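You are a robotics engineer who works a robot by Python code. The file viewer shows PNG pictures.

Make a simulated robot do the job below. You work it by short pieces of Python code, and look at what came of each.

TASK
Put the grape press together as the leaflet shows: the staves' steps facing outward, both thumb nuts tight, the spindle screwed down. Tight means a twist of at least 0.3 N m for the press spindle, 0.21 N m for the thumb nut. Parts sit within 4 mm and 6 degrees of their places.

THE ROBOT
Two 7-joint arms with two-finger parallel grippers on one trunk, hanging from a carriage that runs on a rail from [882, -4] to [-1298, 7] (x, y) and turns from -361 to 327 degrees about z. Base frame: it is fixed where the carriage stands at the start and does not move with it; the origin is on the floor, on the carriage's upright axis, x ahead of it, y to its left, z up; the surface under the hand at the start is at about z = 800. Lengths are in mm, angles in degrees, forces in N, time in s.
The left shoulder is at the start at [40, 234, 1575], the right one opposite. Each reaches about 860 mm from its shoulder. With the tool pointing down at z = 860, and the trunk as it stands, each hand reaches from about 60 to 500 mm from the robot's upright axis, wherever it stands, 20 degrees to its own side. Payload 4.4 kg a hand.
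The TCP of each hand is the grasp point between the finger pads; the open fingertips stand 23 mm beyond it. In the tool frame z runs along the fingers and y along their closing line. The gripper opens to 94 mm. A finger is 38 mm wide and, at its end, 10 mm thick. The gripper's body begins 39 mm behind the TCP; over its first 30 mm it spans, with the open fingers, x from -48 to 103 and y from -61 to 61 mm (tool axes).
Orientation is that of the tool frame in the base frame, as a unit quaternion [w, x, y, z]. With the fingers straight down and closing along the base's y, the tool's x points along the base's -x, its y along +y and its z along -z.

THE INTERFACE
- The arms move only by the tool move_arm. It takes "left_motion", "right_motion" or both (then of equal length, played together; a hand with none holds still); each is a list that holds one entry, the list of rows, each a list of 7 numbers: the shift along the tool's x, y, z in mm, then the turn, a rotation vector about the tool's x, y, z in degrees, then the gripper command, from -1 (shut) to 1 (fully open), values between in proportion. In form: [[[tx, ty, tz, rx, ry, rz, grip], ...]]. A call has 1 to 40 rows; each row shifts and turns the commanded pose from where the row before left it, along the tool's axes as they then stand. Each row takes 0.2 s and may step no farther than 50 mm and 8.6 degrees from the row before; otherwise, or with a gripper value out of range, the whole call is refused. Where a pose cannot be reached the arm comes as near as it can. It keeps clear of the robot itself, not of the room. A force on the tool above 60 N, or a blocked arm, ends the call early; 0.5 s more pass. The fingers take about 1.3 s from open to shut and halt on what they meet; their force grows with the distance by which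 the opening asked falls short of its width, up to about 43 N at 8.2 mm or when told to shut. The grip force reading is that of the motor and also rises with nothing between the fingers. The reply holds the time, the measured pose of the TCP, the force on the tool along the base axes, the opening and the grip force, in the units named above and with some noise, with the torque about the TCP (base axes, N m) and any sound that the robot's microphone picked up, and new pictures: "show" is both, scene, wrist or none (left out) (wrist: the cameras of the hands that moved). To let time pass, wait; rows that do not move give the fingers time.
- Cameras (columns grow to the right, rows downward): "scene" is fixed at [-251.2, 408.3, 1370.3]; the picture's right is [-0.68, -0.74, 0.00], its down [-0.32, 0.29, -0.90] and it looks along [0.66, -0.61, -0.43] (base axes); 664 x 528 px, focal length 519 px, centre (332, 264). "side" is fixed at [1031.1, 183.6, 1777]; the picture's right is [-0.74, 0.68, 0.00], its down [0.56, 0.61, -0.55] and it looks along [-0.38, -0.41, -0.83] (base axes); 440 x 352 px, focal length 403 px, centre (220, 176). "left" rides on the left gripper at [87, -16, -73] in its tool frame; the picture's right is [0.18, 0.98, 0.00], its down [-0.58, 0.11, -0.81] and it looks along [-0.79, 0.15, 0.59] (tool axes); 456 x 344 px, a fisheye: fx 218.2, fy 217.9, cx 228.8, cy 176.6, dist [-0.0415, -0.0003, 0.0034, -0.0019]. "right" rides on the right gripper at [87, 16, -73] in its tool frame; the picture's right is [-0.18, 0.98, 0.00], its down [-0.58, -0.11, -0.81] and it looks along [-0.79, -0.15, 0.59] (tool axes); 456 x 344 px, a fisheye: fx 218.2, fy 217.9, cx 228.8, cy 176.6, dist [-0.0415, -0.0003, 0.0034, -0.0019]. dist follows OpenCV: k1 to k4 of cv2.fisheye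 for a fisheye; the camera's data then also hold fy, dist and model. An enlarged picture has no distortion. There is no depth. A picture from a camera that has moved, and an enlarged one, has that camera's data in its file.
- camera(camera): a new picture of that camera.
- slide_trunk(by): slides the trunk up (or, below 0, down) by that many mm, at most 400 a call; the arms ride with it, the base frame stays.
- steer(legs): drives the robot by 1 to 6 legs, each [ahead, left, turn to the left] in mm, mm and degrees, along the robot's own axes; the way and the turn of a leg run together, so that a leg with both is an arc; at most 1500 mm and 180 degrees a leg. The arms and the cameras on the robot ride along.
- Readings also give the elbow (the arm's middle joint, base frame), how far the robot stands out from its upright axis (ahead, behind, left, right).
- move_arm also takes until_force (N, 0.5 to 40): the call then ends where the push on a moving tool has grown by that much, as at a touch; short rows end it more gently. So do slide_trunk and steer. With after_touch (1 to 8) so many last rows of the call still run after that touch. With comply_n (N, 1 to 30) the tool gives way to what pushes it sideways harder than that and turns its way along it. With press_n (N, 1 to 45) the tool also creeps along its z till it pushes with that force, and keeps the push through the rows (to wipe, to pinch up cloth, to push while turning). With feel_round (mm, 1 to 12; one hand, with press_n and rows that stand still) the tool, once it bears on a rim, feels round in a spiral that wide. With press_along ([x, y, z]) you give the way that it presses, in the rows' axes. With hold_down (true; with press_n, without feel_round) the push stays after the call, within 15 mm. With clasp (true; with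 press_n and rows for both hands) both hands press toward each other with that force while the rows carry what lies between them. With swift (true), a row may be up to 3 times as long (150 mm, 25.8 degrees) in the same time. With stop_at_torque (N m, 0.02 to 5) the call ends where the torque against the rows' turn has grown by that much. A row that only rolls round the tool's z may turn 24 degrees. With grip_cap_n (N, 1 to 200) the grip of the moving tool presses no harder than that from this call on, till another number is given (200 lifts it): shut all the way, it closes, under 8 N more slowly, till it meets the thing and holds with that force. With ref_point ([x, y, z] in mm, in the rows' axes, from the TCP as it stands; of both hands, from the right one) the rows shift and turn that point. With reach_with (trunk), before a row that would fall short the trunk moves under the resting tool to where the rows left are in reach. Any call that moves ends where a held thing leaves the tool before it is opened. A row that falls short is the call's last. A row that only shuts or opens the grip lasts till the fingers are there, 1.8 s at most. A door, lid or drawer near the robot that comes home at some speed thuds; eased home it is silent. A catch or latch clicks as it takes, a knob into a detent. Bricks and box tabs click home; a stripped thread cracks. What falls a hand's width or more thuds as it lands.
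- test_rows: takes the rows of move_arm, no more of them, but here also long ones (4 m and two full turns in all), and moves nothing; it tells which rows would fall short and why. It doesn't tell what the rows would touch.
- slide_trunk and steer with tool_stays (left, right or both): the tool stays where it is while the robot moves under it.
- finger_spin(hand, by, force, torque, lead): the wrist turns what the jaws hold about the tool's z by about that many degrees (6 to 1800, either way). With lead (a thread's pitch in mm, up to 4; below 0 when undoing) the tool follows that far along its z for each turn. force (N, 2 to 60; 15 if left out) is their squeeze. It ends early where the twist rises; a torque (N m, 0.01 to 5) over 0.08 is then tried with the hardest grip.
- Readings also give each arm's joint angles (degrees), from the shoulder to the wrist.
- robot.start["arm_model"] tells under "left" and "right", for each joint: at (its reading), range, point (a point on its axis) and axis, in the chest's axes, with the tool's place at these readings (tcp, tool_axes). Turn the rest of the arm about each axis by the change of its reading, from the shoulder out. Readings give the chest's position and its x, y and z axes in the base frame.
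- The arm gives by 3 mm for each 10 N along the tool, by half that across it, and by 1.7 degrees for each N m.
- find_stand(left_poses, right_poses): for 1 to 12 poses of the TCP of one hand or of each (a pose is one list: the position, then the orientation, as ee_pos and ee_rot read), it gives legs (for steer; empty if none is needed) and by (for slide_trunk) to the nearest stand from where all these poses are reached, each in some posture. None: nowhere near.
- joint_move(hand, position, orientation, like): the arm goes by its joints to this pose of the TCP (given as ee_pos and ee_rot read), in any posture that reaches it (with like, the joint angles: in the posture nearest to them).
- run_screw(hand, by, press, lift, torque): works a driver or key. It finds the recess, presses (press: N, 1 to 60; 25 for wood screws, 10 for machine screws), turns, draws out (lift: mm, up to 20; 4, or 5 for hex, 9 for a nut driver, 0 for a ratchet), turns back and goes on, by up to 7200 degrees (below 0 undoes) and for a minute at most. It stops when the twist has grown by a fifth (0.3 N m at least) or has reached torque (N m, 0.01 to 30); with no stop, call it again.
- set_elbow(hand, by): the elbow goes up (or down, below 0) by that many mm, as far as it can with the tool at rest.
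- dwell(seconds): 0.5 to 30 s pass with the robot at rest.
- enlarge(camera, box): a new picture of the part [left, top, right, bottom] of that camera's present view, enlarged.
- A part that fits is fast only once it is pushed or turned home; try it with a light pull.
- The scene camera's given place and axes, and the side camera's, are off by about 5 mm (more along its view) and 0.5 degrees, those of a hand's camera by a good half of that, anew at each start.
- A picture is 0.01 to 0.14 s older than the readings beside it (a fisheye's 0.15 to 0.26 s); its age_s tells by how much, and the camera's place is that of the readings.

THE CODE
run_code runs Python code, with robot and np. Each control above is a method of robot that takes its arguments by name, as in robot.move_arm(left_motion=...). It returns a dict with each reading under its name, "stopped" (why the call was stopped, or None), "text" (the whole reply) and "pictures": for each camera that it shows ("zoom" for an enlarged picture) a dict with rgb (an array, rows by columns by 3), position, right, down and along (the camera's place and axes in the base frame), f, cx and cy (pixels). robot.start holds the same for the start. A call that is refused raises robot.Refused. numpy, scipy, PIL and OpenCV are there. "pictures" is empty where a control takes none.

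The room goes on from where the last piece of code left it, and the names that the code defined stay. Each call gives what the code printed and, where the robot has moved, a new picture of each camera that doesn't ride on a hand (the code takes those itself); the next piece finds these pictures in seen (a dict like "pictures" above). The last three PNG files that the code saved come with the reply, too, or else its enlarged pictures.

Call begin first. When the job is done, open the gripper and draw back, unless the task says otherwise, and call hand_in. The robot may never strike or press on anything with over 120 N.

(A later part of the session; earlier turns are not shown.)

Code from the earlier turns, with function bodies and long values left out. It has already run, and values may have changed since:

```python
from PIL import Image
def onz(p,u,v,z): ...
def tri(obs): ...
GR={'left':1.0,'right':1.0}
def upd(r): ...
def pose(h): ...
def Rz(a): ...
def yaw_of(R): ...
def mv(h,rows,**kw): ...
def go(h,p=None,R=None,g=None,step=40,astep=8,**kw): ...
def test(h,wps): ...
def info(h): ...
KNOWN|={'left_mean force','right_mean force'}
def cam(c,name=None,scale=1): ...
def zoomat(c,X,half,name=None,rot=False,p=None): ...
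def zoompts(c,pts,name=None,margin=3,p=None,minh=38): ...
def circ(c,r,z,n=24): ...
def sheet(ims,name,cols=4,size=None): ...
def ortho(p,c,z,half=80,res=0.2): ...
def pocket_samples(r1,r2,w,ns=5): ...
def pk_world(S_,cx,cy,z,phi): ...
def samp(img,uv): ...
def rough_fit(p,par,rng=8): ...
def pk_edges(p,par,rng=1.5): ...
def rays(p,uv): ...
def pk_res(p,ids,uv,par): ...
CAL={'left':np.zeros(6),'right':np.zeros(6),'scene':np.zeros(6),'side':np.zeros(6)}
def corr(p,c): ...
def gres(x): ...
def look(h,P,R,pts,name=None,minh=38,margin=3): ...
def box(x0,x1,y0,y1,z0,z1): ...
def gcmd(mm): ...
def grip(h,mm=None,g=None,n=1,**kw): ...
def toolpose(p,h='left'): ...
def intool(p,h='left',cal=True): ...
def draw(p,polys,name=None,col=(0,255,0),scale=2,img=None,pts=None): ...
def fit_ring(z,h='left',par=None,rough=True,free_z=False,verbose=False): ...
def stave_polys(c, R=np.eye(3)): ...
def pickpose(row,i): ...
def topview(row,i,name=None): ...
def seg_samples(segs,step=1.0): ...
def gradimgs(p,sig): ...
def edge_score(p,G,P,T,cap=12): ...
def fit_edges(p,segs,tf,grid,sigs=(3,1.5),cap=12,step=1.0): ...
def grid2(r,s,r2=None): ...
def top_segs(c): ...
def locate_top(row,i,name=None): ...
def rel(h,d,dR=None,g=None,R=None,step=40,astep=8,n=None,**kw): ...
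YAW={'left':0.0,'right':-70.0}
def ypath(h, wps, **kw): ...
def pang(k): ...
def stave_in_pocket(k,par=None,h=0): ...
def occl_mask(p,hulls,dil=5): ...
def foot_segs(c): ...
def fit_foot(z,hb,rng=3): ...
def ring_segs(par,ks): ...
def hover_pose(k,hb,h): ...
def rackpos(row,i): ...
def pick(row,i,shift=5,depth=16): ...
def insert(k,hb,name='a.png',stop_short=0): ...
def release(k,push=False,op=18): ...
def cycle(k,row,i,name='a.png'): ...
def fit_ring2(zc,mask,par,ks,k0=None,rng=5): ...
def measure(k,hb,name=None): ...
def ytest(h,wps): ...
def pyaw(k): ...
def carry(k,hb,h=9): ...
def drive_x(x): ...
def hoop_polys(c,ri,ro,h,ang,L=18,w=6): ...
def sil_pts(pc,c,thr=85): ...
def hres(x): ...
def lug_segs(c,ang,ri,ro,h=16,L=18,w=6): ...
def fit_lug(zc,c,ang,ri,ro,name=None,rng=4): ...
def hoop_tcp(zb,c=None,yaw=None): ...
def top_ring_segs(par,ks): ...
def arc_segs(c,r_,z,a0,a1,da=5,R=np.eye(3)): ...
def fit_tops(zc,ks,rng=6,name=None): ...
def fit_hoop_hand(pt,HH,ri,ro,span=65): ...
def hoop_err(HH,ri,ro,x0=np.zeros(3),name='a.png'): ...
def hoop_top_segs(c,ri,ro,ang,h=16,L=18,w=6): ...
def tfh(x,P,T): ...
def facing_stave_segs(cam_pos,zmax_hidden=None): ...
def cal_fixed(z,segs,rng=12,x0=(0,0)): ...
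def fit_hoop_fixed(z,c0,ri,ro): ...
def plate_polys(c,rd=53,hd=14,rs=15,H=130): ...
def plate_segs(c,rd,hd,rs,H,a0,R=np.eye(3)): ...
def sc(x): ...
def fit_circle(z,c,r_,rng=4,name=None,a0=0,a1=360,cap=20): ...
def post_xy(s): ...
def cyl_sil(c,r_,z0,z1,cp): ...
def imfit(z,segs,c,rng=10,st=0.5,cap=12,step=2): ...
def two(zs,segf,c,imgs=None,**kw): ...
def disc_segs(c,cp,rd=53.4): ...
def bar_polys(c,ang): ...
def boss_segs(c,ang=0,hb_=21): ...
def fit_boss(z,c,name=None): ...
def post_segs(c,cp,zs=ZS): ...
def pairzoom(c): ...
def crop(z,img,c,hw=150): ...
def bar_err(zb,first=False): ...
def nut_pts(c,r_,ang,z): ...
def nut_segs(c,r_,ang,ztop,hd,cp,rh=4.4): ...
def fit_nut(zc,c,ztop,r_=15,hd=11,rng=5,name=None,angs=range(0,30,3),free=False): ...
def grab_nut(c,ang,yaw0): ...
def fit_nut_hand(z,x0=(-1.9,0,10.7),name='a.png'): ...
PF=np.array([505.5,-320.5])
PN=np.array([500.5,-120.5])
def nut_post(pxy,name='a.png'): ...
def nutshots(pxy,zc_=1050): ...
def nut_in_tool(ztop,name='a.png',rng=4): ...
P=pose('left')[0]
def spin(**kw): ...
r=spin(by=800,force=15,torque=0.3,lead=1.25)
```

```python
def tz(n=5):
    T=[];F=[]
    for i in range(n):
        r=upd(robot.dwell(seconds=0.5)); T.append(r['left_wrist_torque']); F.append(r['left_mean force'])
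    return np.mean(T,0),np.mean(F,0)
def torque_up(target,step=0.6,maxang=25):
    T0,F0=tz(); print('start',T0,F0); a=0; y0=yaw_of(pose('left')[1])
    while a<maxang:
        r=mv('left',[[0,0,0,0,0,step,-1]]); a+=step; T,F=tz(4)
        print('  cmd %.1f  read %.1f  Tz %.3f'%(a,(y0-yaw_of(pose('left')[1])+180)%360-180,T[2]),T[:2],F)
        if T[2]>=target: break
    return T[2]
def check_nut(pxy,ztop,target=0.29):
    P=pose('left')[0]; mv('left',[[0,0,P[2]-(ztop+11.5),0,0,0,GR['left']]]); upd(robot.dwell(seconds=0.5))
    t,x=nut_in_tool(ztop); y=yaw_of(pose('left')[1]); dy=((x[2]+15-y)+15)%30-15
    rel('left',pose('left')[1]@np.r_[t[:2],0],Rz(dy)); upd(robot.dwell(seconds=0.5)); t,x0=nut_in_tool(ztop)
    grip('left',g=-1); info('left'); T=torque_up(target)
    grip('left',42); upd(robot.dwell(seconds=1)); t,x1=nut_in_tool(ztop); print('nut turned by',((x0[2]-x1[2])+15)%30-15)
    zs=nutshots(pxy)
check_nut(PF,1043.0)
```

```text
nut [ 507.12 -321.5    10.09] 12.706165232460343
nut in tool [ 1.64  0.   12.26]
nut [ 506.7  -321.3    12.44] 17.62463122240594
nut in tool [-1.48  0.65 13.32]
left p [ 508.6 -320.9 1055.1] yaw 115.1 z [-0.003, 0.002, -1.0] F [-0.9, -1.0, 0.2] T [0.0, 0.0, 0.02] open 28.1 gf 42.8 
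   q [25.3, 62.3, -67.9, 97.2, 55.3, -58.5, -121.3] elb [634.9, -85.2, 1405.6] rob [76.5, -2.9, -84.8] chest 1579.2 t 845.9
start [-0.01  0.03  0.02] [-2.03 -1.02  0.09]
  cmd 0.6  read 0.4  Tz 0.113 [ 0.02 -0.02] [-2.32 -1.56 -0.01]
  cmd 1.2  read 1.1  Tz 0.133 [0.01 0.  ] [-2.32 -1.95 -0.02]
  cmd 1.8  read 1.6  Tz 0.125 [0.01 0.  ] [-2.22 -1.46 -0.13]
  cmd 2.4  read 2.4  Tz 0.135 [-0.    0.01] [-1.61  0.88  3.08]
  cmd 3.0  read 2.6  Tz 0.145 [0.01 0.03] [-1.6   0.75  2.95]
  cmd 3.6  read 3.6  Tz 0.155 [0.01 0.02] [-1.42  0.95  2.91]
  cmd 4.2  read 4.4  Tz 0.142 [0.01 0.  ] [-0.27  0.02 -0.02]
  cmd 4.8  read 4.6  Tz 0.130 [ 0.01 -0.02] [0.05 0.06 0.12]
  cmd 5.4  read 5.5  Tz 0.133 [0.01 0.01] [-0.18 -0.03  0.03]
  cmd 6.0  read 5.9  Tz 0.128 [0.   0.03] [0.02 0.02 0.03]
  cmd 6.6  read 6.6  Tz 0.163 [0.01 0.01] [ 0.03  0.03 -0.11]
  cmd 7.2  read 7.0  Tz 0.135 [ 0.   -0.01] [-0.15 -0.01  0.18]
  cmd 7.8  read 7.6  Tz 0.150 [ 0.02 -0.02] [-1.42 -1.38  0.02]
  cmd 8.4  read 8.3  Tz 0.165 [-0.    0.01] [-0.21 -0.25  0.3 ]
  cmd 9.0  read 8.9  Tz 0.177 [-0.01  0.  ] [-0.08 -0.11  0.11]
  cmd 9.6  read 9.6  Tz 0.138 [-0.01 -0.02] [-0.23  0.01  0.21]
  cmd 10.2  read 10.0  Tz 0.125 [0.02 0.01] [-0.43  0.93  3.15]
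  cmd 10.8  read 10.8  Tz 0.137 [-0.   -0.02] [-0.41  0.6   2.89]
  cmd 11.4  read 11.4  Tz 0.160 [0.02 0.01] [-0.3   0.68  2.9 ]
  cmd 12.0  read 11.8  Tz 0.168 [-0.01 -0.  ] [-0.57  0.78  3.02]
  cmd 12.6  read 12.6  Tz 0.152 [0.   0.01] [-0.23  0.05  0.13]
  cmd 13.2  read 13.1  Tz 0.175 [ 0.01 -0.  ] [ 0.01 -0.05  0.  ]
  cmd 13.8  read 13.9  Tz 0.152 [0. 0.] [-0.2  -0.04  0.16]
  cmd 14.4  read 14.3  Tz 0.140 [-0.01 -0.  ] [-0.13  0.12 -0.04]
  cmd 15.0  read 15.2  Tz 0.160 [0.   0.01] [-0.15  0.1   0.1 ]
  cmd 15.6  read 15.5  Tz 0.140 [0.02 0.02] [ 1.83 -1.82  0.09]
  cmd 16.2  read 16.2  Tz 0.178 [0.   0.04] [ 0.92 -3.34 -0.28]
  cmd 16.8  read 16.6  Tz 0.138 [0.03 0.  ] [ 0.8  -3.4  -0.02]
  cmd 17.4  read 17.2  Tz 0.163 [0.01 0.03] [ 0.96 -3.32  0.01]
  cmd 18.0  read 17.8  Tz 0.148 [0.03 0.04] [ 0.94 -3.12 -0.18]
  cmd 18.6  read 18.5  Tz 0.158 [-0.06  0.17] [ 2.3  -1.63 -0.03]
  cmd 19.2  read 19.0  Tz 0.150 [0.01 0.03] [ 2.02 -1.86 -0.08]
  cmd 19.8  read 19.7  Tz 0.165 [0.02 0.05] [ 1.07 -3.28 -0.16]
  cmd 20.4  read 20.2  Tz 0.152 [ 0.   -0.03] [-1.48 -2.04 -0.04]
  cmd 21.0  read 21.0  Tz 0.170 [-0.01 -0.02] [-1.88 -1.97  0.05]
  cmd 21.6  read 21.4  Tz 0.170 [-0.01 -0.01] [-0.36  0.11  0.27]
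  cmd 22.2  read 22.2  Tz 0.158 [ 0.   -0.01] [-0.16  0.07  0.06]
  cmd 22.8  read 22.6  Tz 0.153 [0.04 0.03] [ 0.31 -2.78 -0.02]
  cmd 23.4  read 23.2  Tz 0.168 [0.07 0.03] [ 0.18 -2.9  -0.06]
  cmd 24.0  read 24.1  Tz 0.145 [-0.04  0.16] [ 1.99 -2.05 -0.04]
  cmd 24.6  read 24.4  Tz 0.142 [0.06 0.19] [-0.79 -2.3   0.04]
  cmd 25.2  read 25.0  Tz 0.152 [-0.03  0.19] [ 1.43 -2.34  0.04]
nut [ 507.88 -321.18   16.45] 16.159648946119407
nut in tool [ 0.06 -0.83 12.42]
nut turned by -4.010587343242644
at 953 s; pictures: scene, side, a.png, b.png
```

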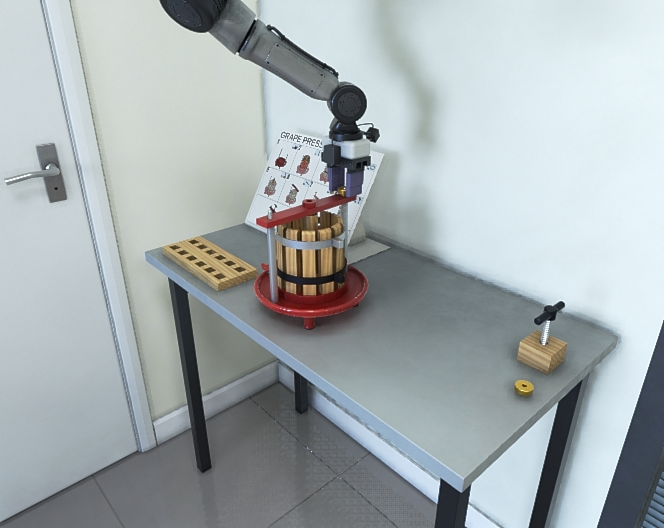

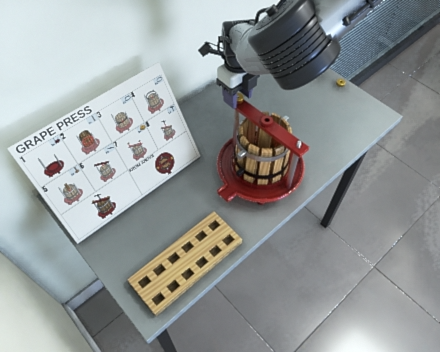

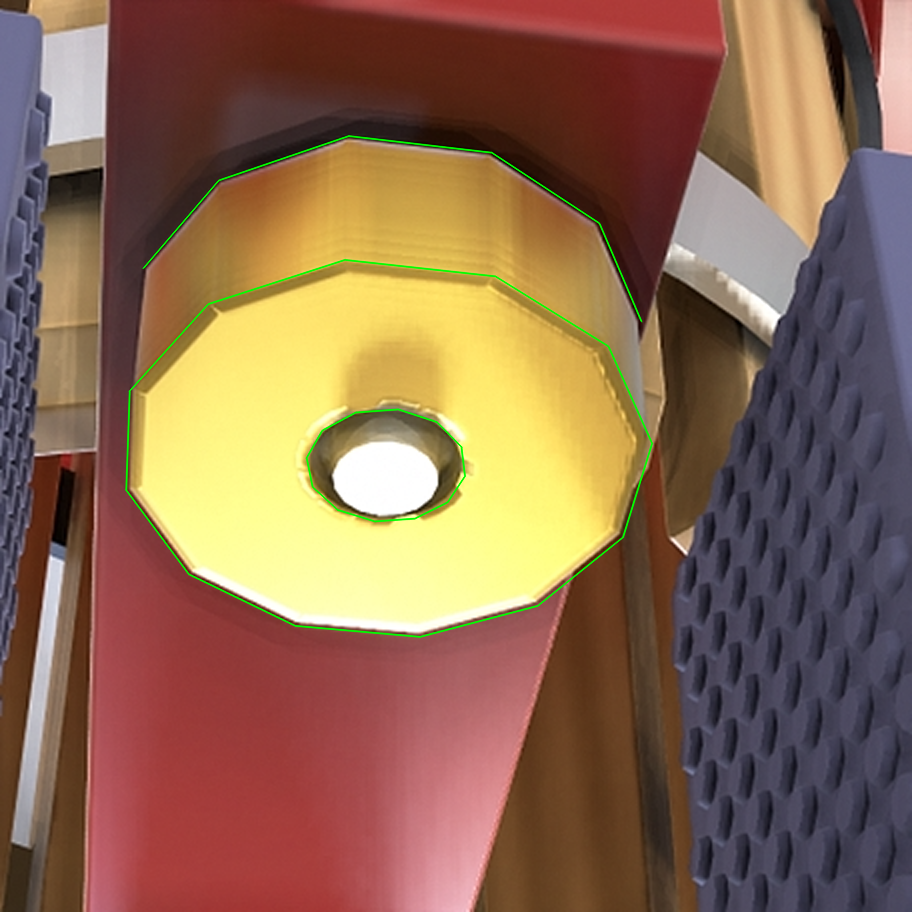

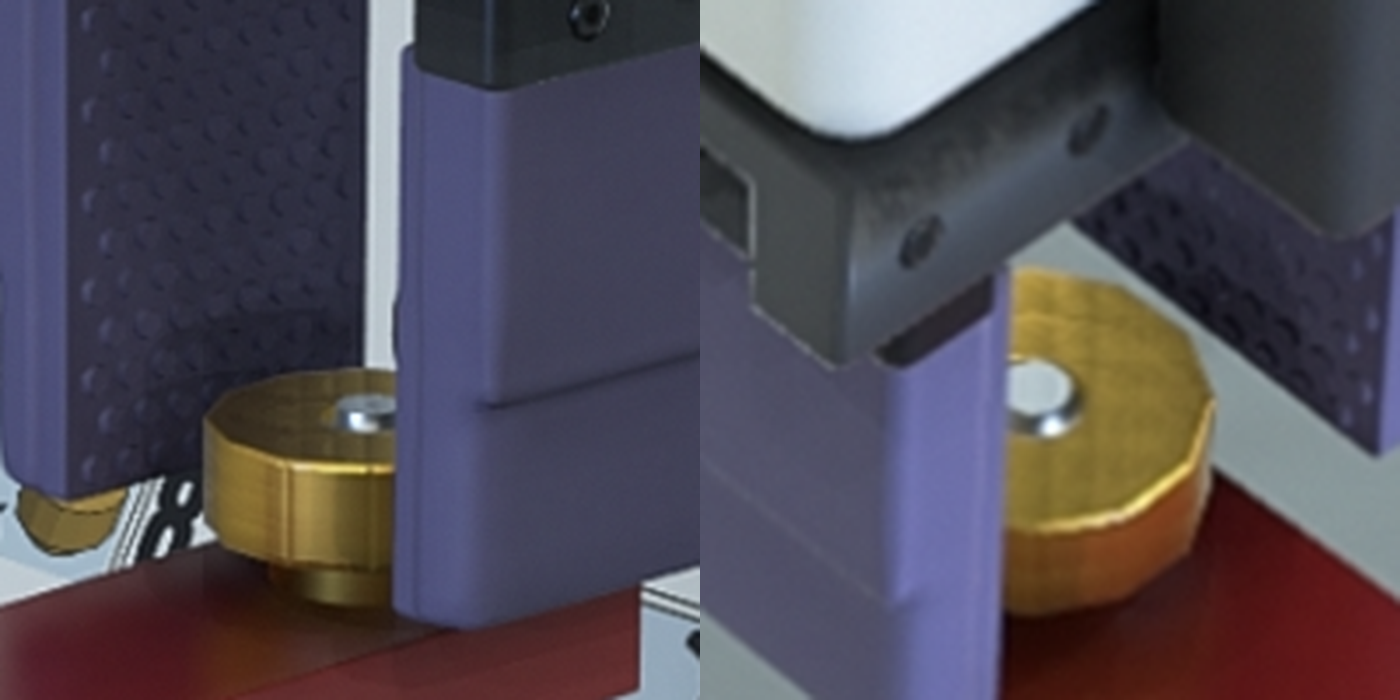

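```python
def align_nut(ztop,dy0=0):
    P=pose('left')[0]
    if dy0: 
        YAW['left']=yaw_of(pose('left')[1]); ypath('left',[([P[0],P[1],ztop+11.5],YAW['left']+dy0)]); upd(robot.dwell(seconds=0.5))
    t,x=nut_in_tool(ztop); y=yaw_of(pose('left')[1]); dy=((x[2]+15-y)+15)%30-15
    rel('left',pose('left')[1]@np.r_[t[:2]*0.8,0],Rz(dy)); upd(robot.dwell(seconds=0.5)); t,x0=nut_in_tool(ztop); return x0
def torque_up(target,step=4,maxang=120):
    T0,F0=tz(); print('start',T0,F0); a=0
    while a<maxang:
        r=mv('left',[[0,0,0,0,0,step/2,-1]]*2); a+=step; seq=[r['left_wrist_torque'][2]]
        for i in range(5): r=upd(robot.dwell(seconds=0.5)); seq.append(r['left_wrist_torque'][2])
        print('  %.0f deg  Tz %.3f'%(a,np.mean(seq)),seq,r['left_mean force'],r['left_opening'])
        if np.mean(seq)>=target: break
    return np.mean(seq)
x0=align_nut(1042.3,150); grip('left',g=-1); info('left'); T=torque_up(0.27,5,130)
```

```text
nut [ 507.11 -320.16   16.57] 14.991115491697817
nut in tool [ 1.18 -1.52 10.26]
nut [ 506.23 -319.54   22.39] 13.909970801789317
nut in tool [ 0.01 -1.11 10.56]
left p [ 509.  -318.6 1052.9] yaw -118.7 z [0.001, 0.003, -1.0] F [-3.1, 2.1, 1.4] T [0.04, -0.02, -0.04] open 27.6 gf 42.8 
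   q [9.5, 57.0, -44.9, 97.3, 49.8, -66.8, -1.8] elb [619.1, -49.4, 1361.9] rob [76.5, -2.9, -84.8] chest 1579.2 t 959.9
start [ 0.01 -0.03 -0.06] [-2.23  1.29  0.42]
  5 deg  Tz 0.032 [0.07, 0.05, 0.01, 0.02, 0.03, 0.01] [-2.26, -0.86, 3.1] 26.8
  10 deg  Tz 0.212 [0.46, 0.23, 0.17, 0.16, 0.13, 0.12] [0.36, 0.25, 0.26] 27.0
  15 deg  Tz 0.252 [0.52, 0.29, 0.18, 0.18, 0.15, 0.19] [2.07, -1.9, 0.25] 27.0
  20 deg  Tz 0.258 [0.56, 0.27, 0.24, 0.16, 0.15, 0.17] [3.48, -0.28, -0.2] 27.0
  25 deg  Tz 0.262 [0.59, 0.32, 0.19, 0.19, 0.15, 0.13] [3.3, -1.12, 0.25] 27.0
  30 deg  Tz 0.300 [0.59, 0.34, 0.26, 0.23, 0.22, 0.16] [2.69, -1.15, 0.27] 27.0
at 982 s; pictures: scene, side, a.png
```

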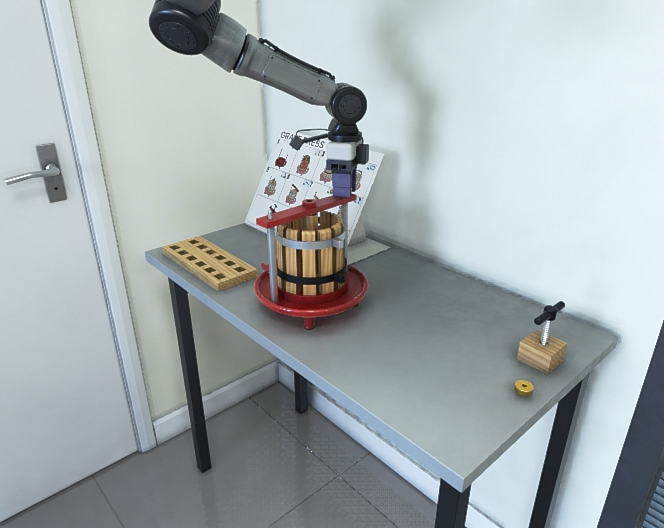

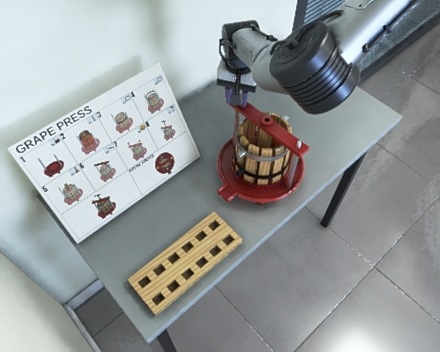

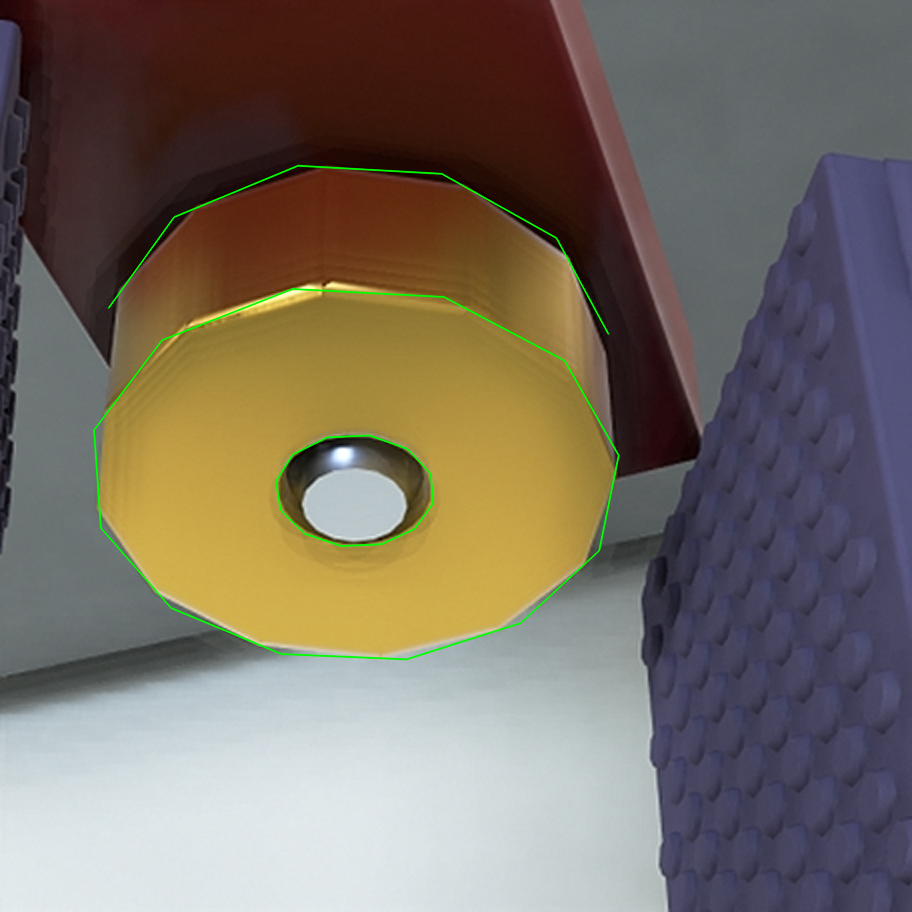

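```python
grip('left',42); upd(robot.dwell(seconds=0.5)); rel('left',[0,0,50],step=12); YAW['left']=yaw_of(pose('left')[1]); print(YAW['left'])
zs=nutshots(PF,1040); Image.open('b.png').save('c.png')
N2=np.array([40.,-291])
ypath('left',[([330,-300,1100],-165),([85,-285,1000],-170)]); r=upd(robot.slide_trunk(by=-90)); upd(robot.dwell(seconds=0.5)); info('left')
z=zoompts('left',circ(N2,22,810),margin=5); x2=fit_nut(corr(z,CAL['left']),N2,816,14.6,9.7,name='a.png',angs=range(0,30,2))
```

```text
-148.78624601477563
left p [  85.6 -287.2  912.5] yaw -169.6 z [0.002, -0.004, -1.0] F [-0.3, 0.0, -0.4] T [0.01, -0.01, -0.04] open 42.1 gf 0.2 
   q [18.3, 11.7, -73.0, 89.4, 20.8, -84.2, -15.0] elb [367.4, -141.1, 1136.8] rob [76.5, -2.9, -84.8] chest 1489.1 t 989.5
nut [  39.61 -289.87    4.76] 17.97022706941649
at 990 s; pictures: scene, side, b.png, c.png, a.png
```

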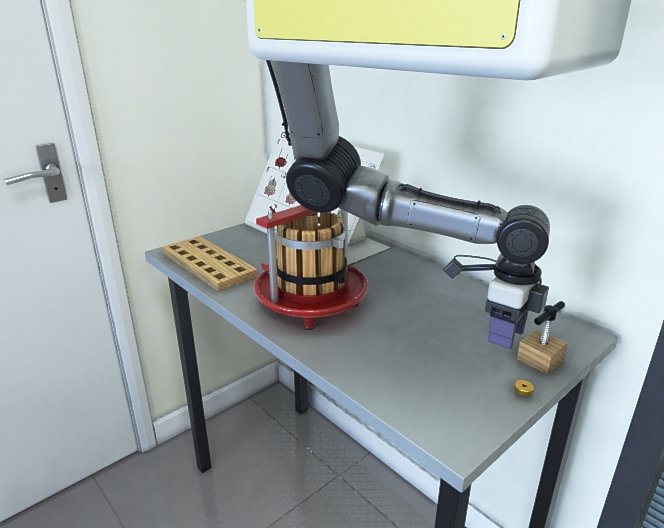

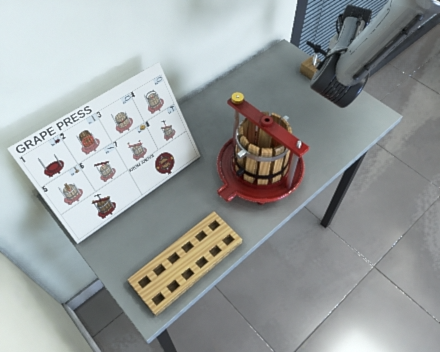

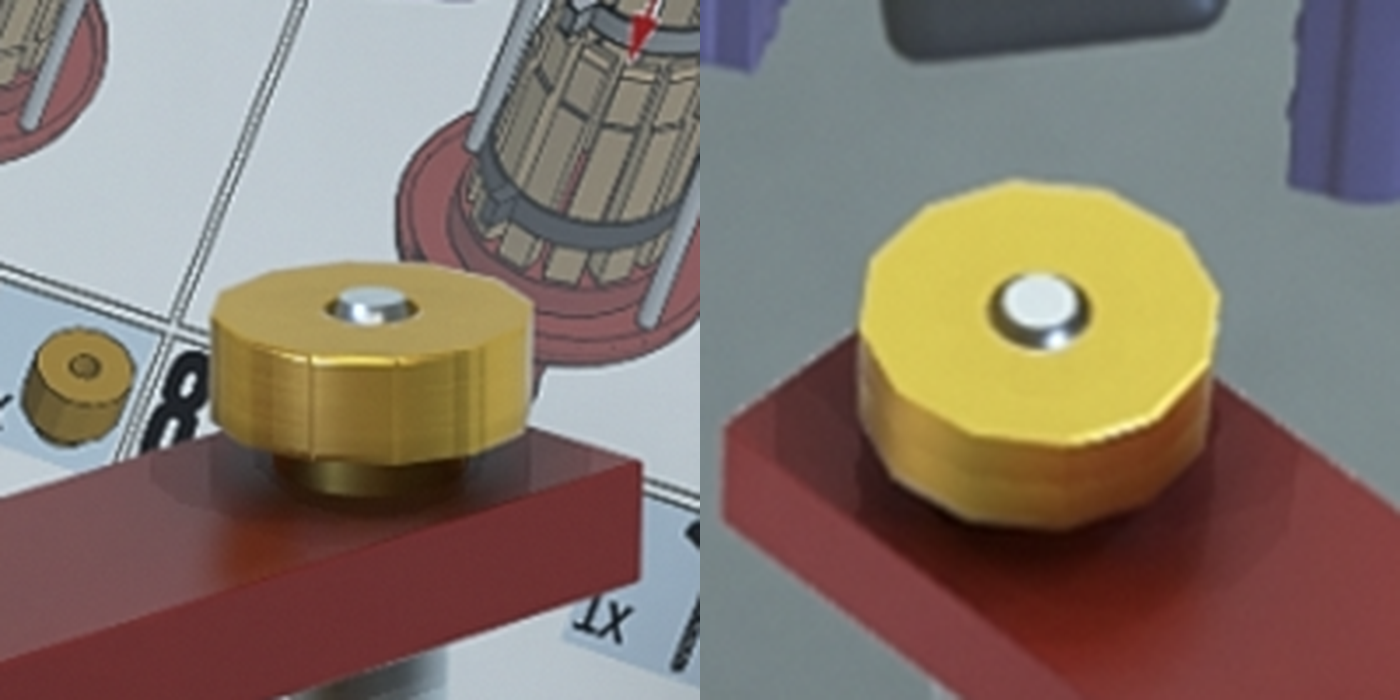

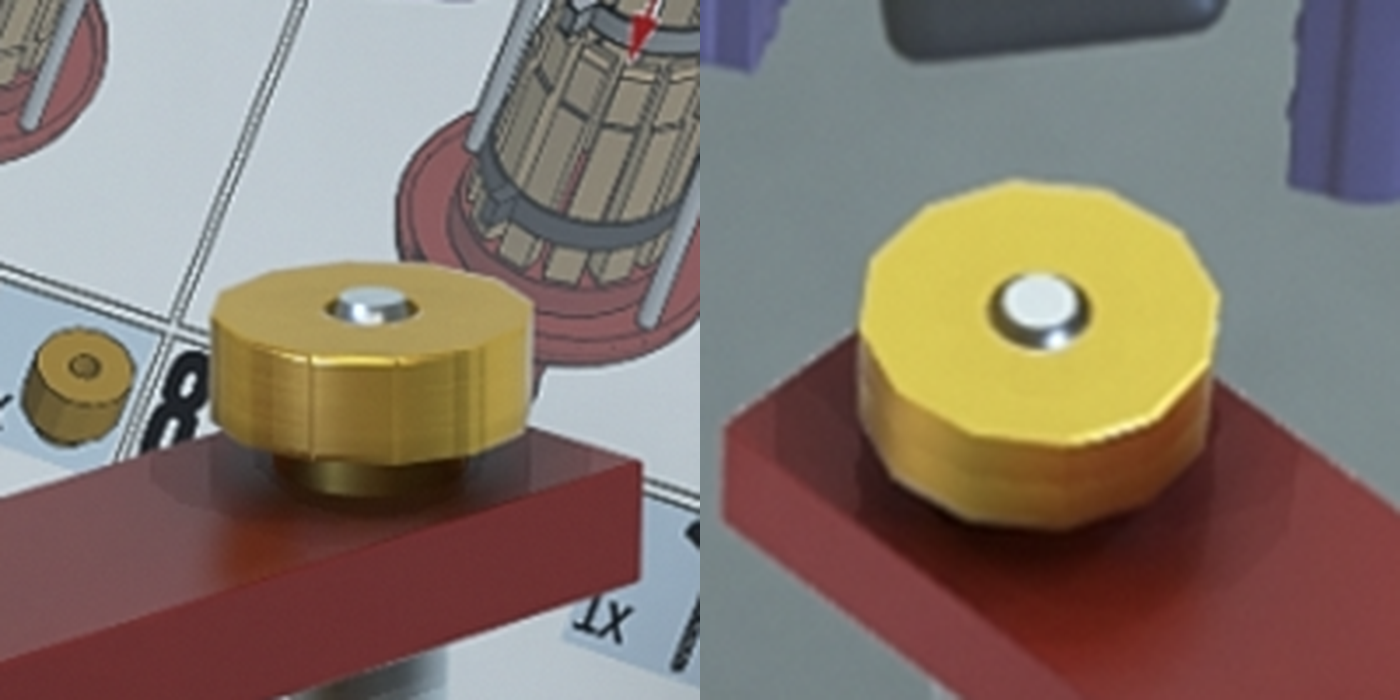

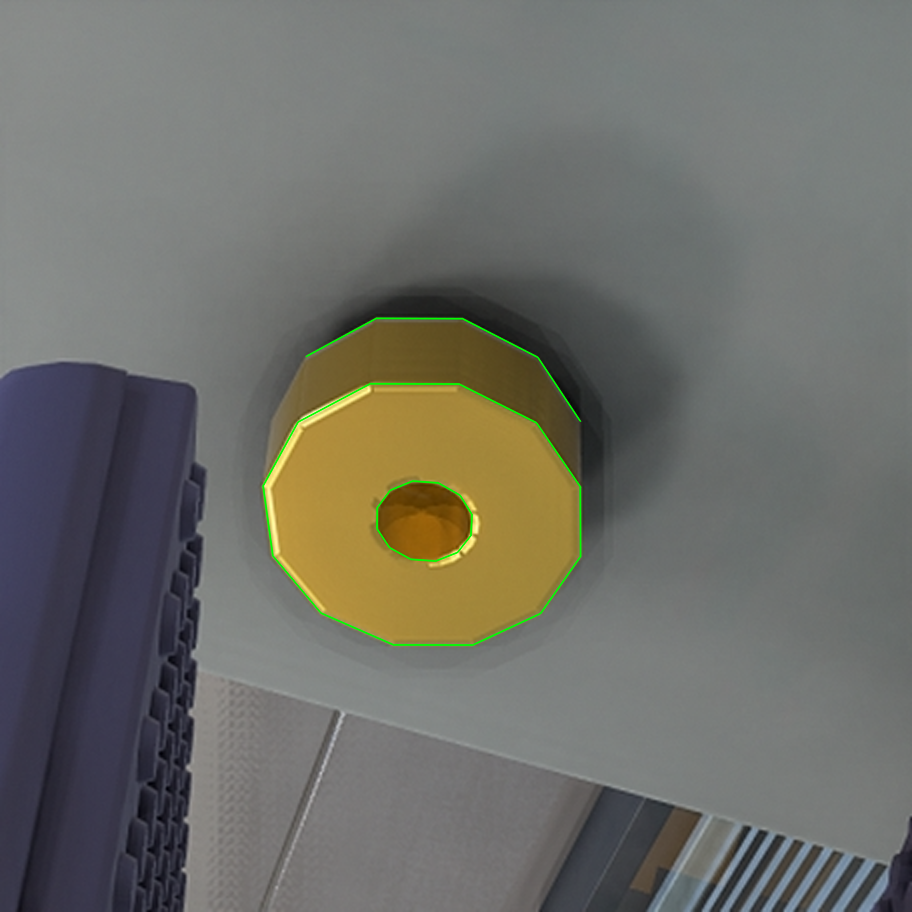

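```python
print(N2,x2,PN,PF,YAW)
info('left')
cam('scene','a.png',1); cam('side','b.png',1); cam('left','c.png',1)
```

```text
[  40. -291.] [  39.61 -289.87    4.76] [ 500.5 -120.5] [ 505.5 -320.5] {'left': -170, 'right': -70.0}
left p [  85.6 -287.2  912.5] yaw -169.6 z [0.002, -0.004, -1.0] F [-0.3, 0.0, -0.4] T [0.01, -0.01, -0.04] open 42.1 gf 0.2 
   q [18.3, 11.7, -73.0, 89.4, 20.8, -84.2, -15.0] elb [367.4, -141.1, 1136.8] rob [76.5, -2.9, -84.8] chest 1489.1 t 989.5
at 990 s; pictures: a.png, b.png, c.png
```

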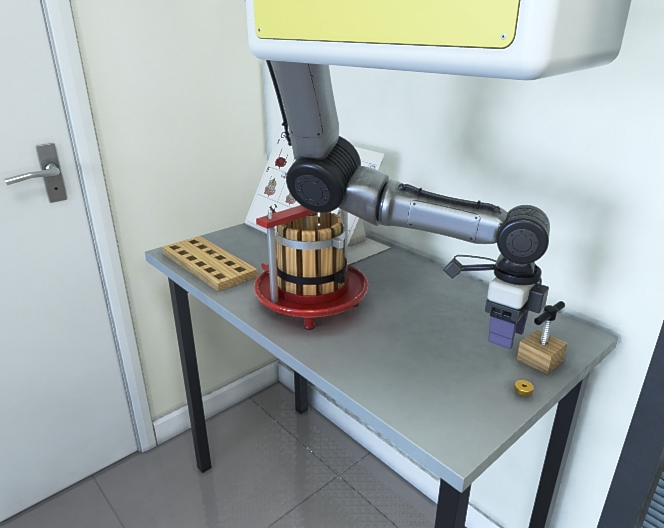

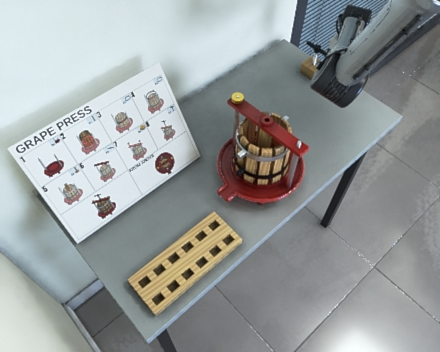

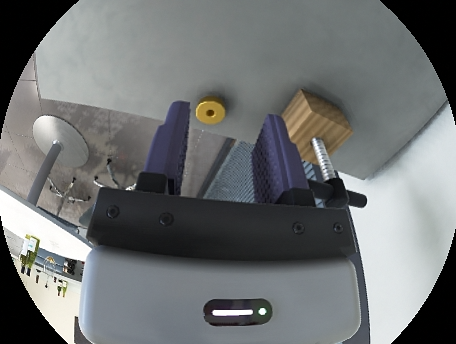

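```python
print(ytest('left',[([70,-260,935],-170),([60,-265,935],-70.2),([39.6,-289.9,900],None),([39.6,-289.9,827],None)]))
z=zoomat('left',[64,-396,880],70,'a.png')
z2=zoomat('scene',[64,-396,880],90,'b.png')
z3=zoomat('side',[64,-396,880],90,'c.png')
```

```text
every row is in reach
at 990 s; pictures: scene, side, a.png, b.png, c.png
```

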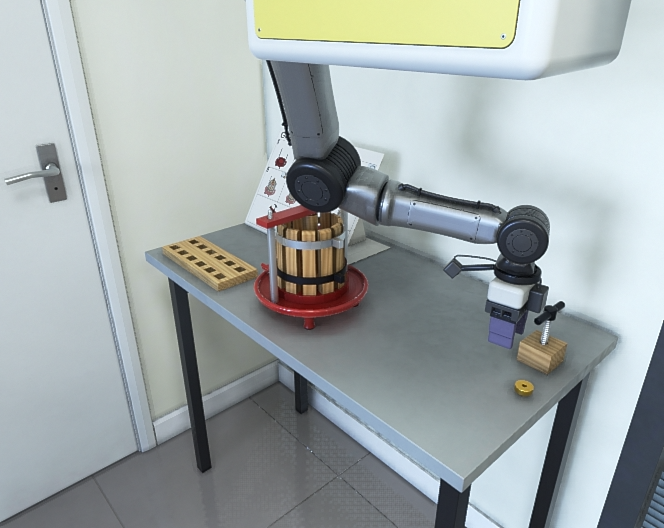

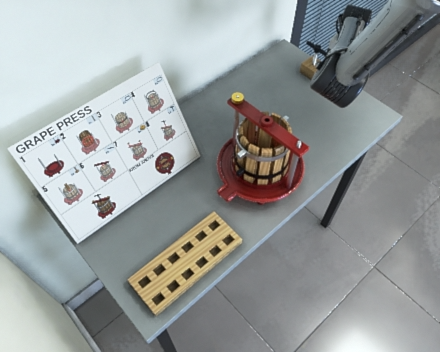

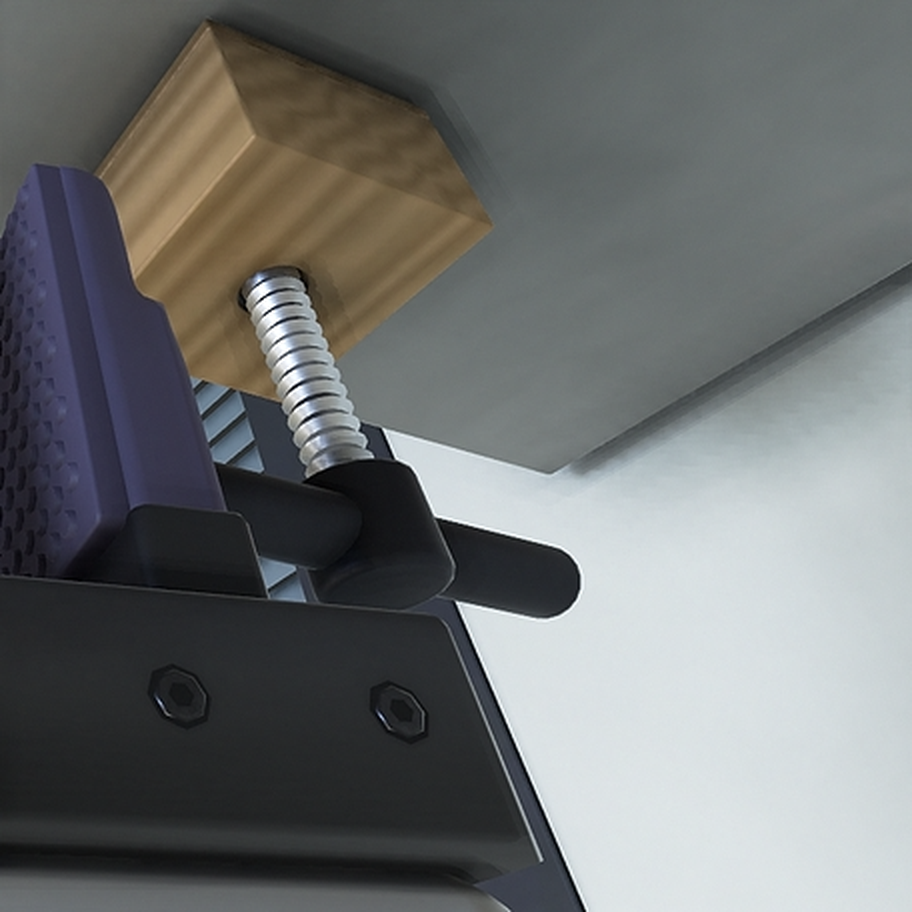

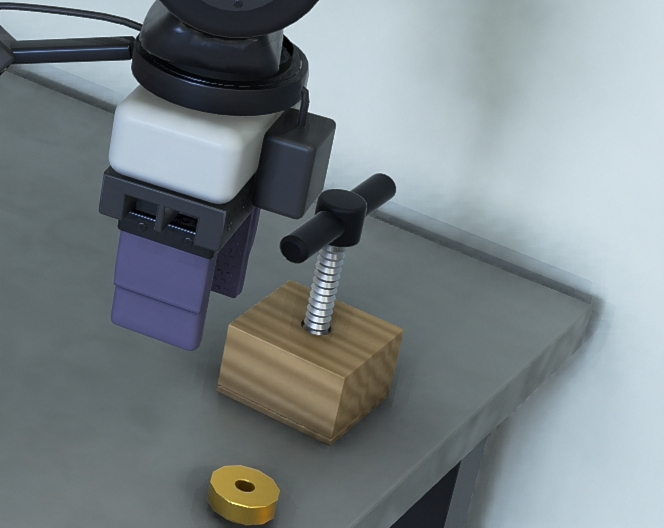

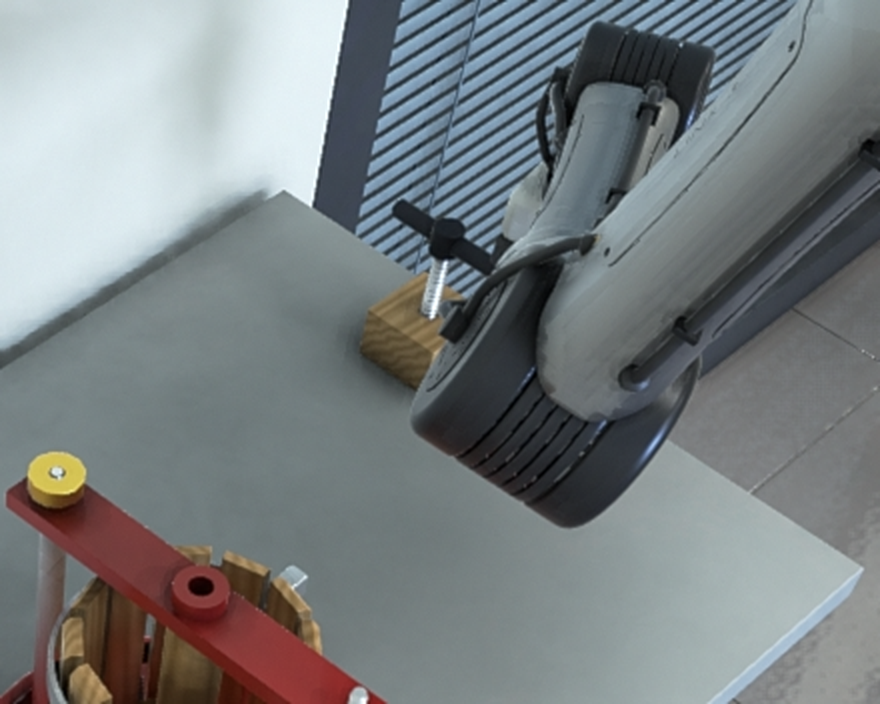

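```python
zl,zs_,zd=corr(z,CAL['left']),corr(z2,CAL['scene']),corr(z3,CAL['side'])
print(zl['rgb'].shape)
print('hub top',tri([(zs_,341,201),(zd,446/2,230/2),(zl,385/2,573/2)]))
print('hub top',tri([(zs_,341,201),(zd,446/2,230/2)]))
print('far end',tri([(zs_,387,185),(zd,400/2,208/2),(zl,562/2,585/2)]))
print('hole',tri([(zs_,317,328),(zd,431/2,313/2),(zl,273/2,293/2)]))
for zz in (900,905,910): print(onz(zs_,293,249,zz))
```

```text
(456, 456, 3)
hub top (array([  64.84, -395.16,  911.75]), [2.04, 2.78, 4.38])
hub top (array([  65.66, -396.12,  913.97]), [0.76, 0.76])
far end (array([  62.78, -438.02,  905.04]), [1.64, 1.8, 3.06])
hole (array([  63.71, -392.75,  844.  ]), [0.64, 1.06, 1.68])
[  69.28 -361.25  900.  ]
[  65.87 -353.07  905.  ]
[  62.46 -344.88  910.  ]
at 990 s; pictures: none, as the robot has not moved
```

```python
ypath('left',[([75,-255,945],-170),([55,-260,945],-70.2),([39.6,-289.9,900],None)],step=25); upd(robot.dwell(seconds=0.5)); info('left')
z2=zoomat('scene',[50,-330,900],130,'b.png')
z=zoomat('left',[39.6,-289.9,816],60,'a.png')
```

```text
left p [  38.8 -291.3  900.7] yaw -70.3 z [-0.0, 0.003, -1.0] F [0.3, -0.2, -0.3] T [-0.01, 0.02, -0.01] open 42.1 gf 0.0 
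   q [0.3, -6.4, -45.2, 80.6, -4.2, -85.5, 60.2] elb [252.2, -46.6, 1120.6] rob [76.5, -2.9, -84.8] chest 1489.5 t 994.3
at 994 s; pictures: scene, side, b.png, a.png
```

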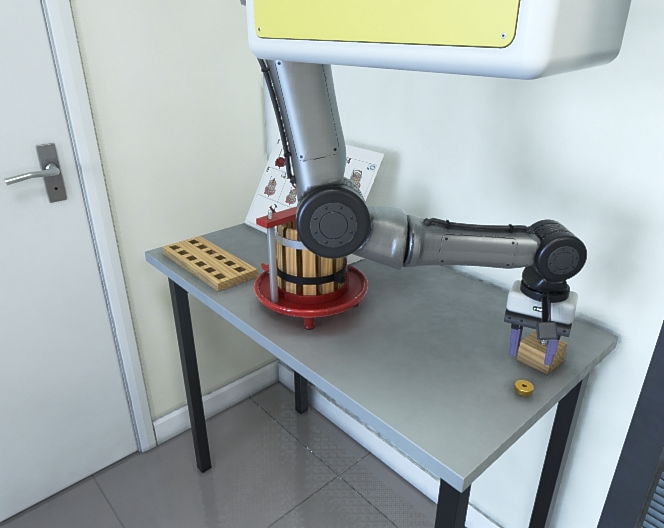

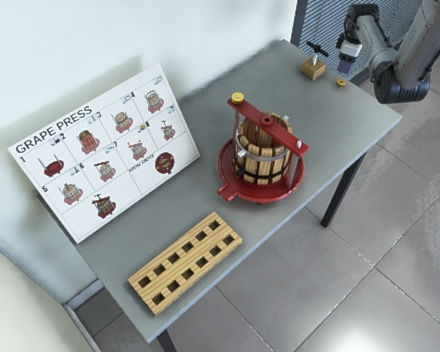

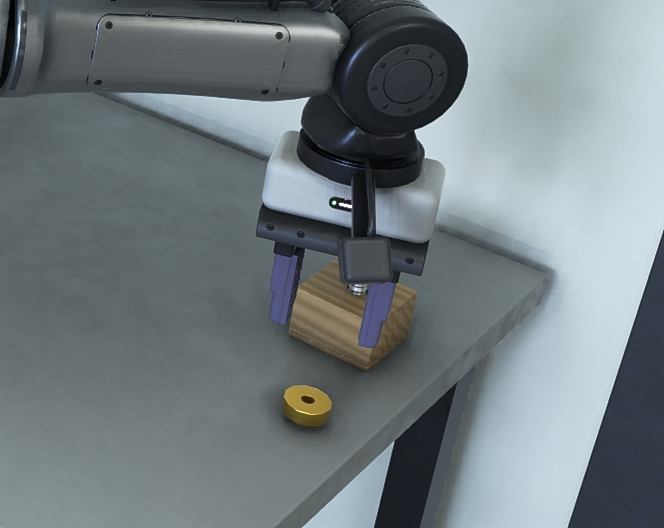

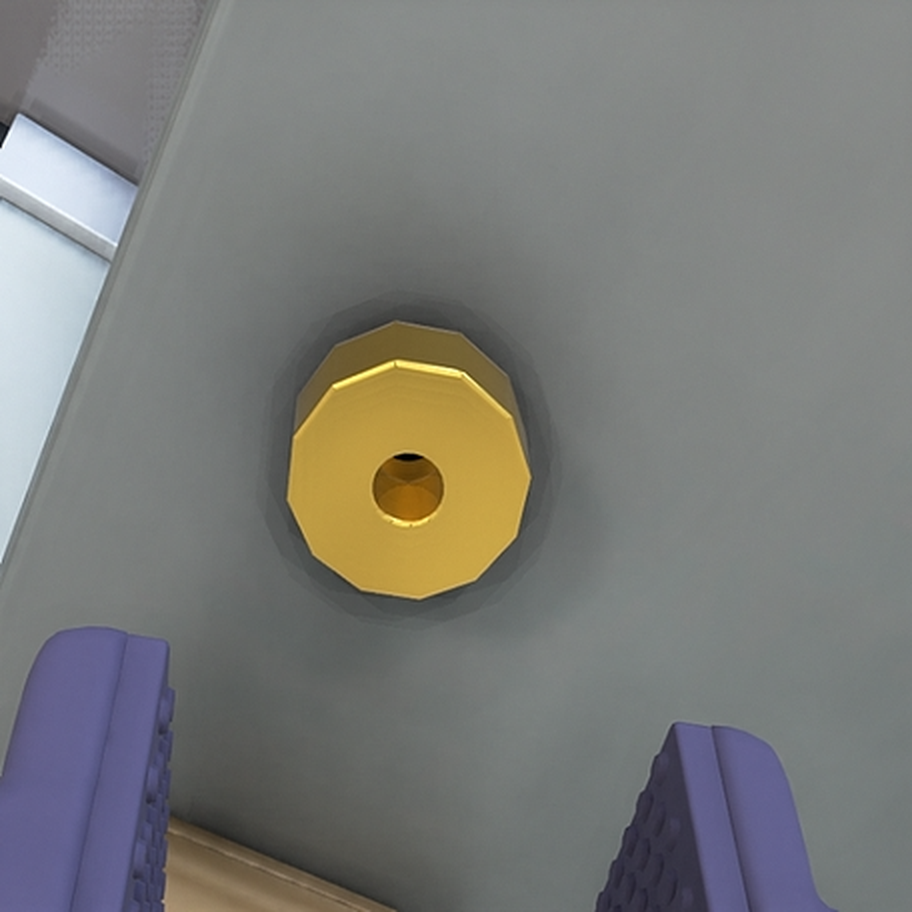

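```python
z,t=grab_nut([39.6,-289.9],4.76,-70); info('left'); zoomat('side',[50,-330,880],60,'c.png')
```

```text
nut [  37.17 -291.06    1.64] 13.967246235848528
 in tool [-0.27  0.36 29.31]
nut [  38.34 -289.49    0.52] 12.363947852393645
 in tool [ 0.79  0.61 11.37]
nut [  37.98 -290.85    4.18] 15.586606197481585
 in tool [-2.36 -0.65 12.29]
left p [  39.5 -289.2  827.8] yaw -70.3 z [-0.0, 0.003, -1.0] F [-0.5, 0.4, 0.2] T [0.0, -0.02, 0.02] open 29.0 gf 43.0 
   q [2.6, -8.6, -44.4, 63.4, -4.5, -71.4, 60.7] elb [239.0, -63.4, 1121.1] rob [76.5, -2.9, -84.8] chest 1489.5 t 1000.3
left p [  41.8 -288.5  857. ] yaw -70.3 z [-0.0, 0.003, -1.0] F [0.0, 0.0, -1.1] T [0.0, -0.03, 0.01] open 29.0 gf 43.4 
   q [1.4, -6.9, -45.3, 71.4, -3.8, -77.5, 60.8] elb [250.9, -56.5, 1121.3] rob [76.5, -2.9, -84.8] chest 1489.6 t 1001.9
at 1002 s; pictures: scene, side, a.png, b.png, c.png
```

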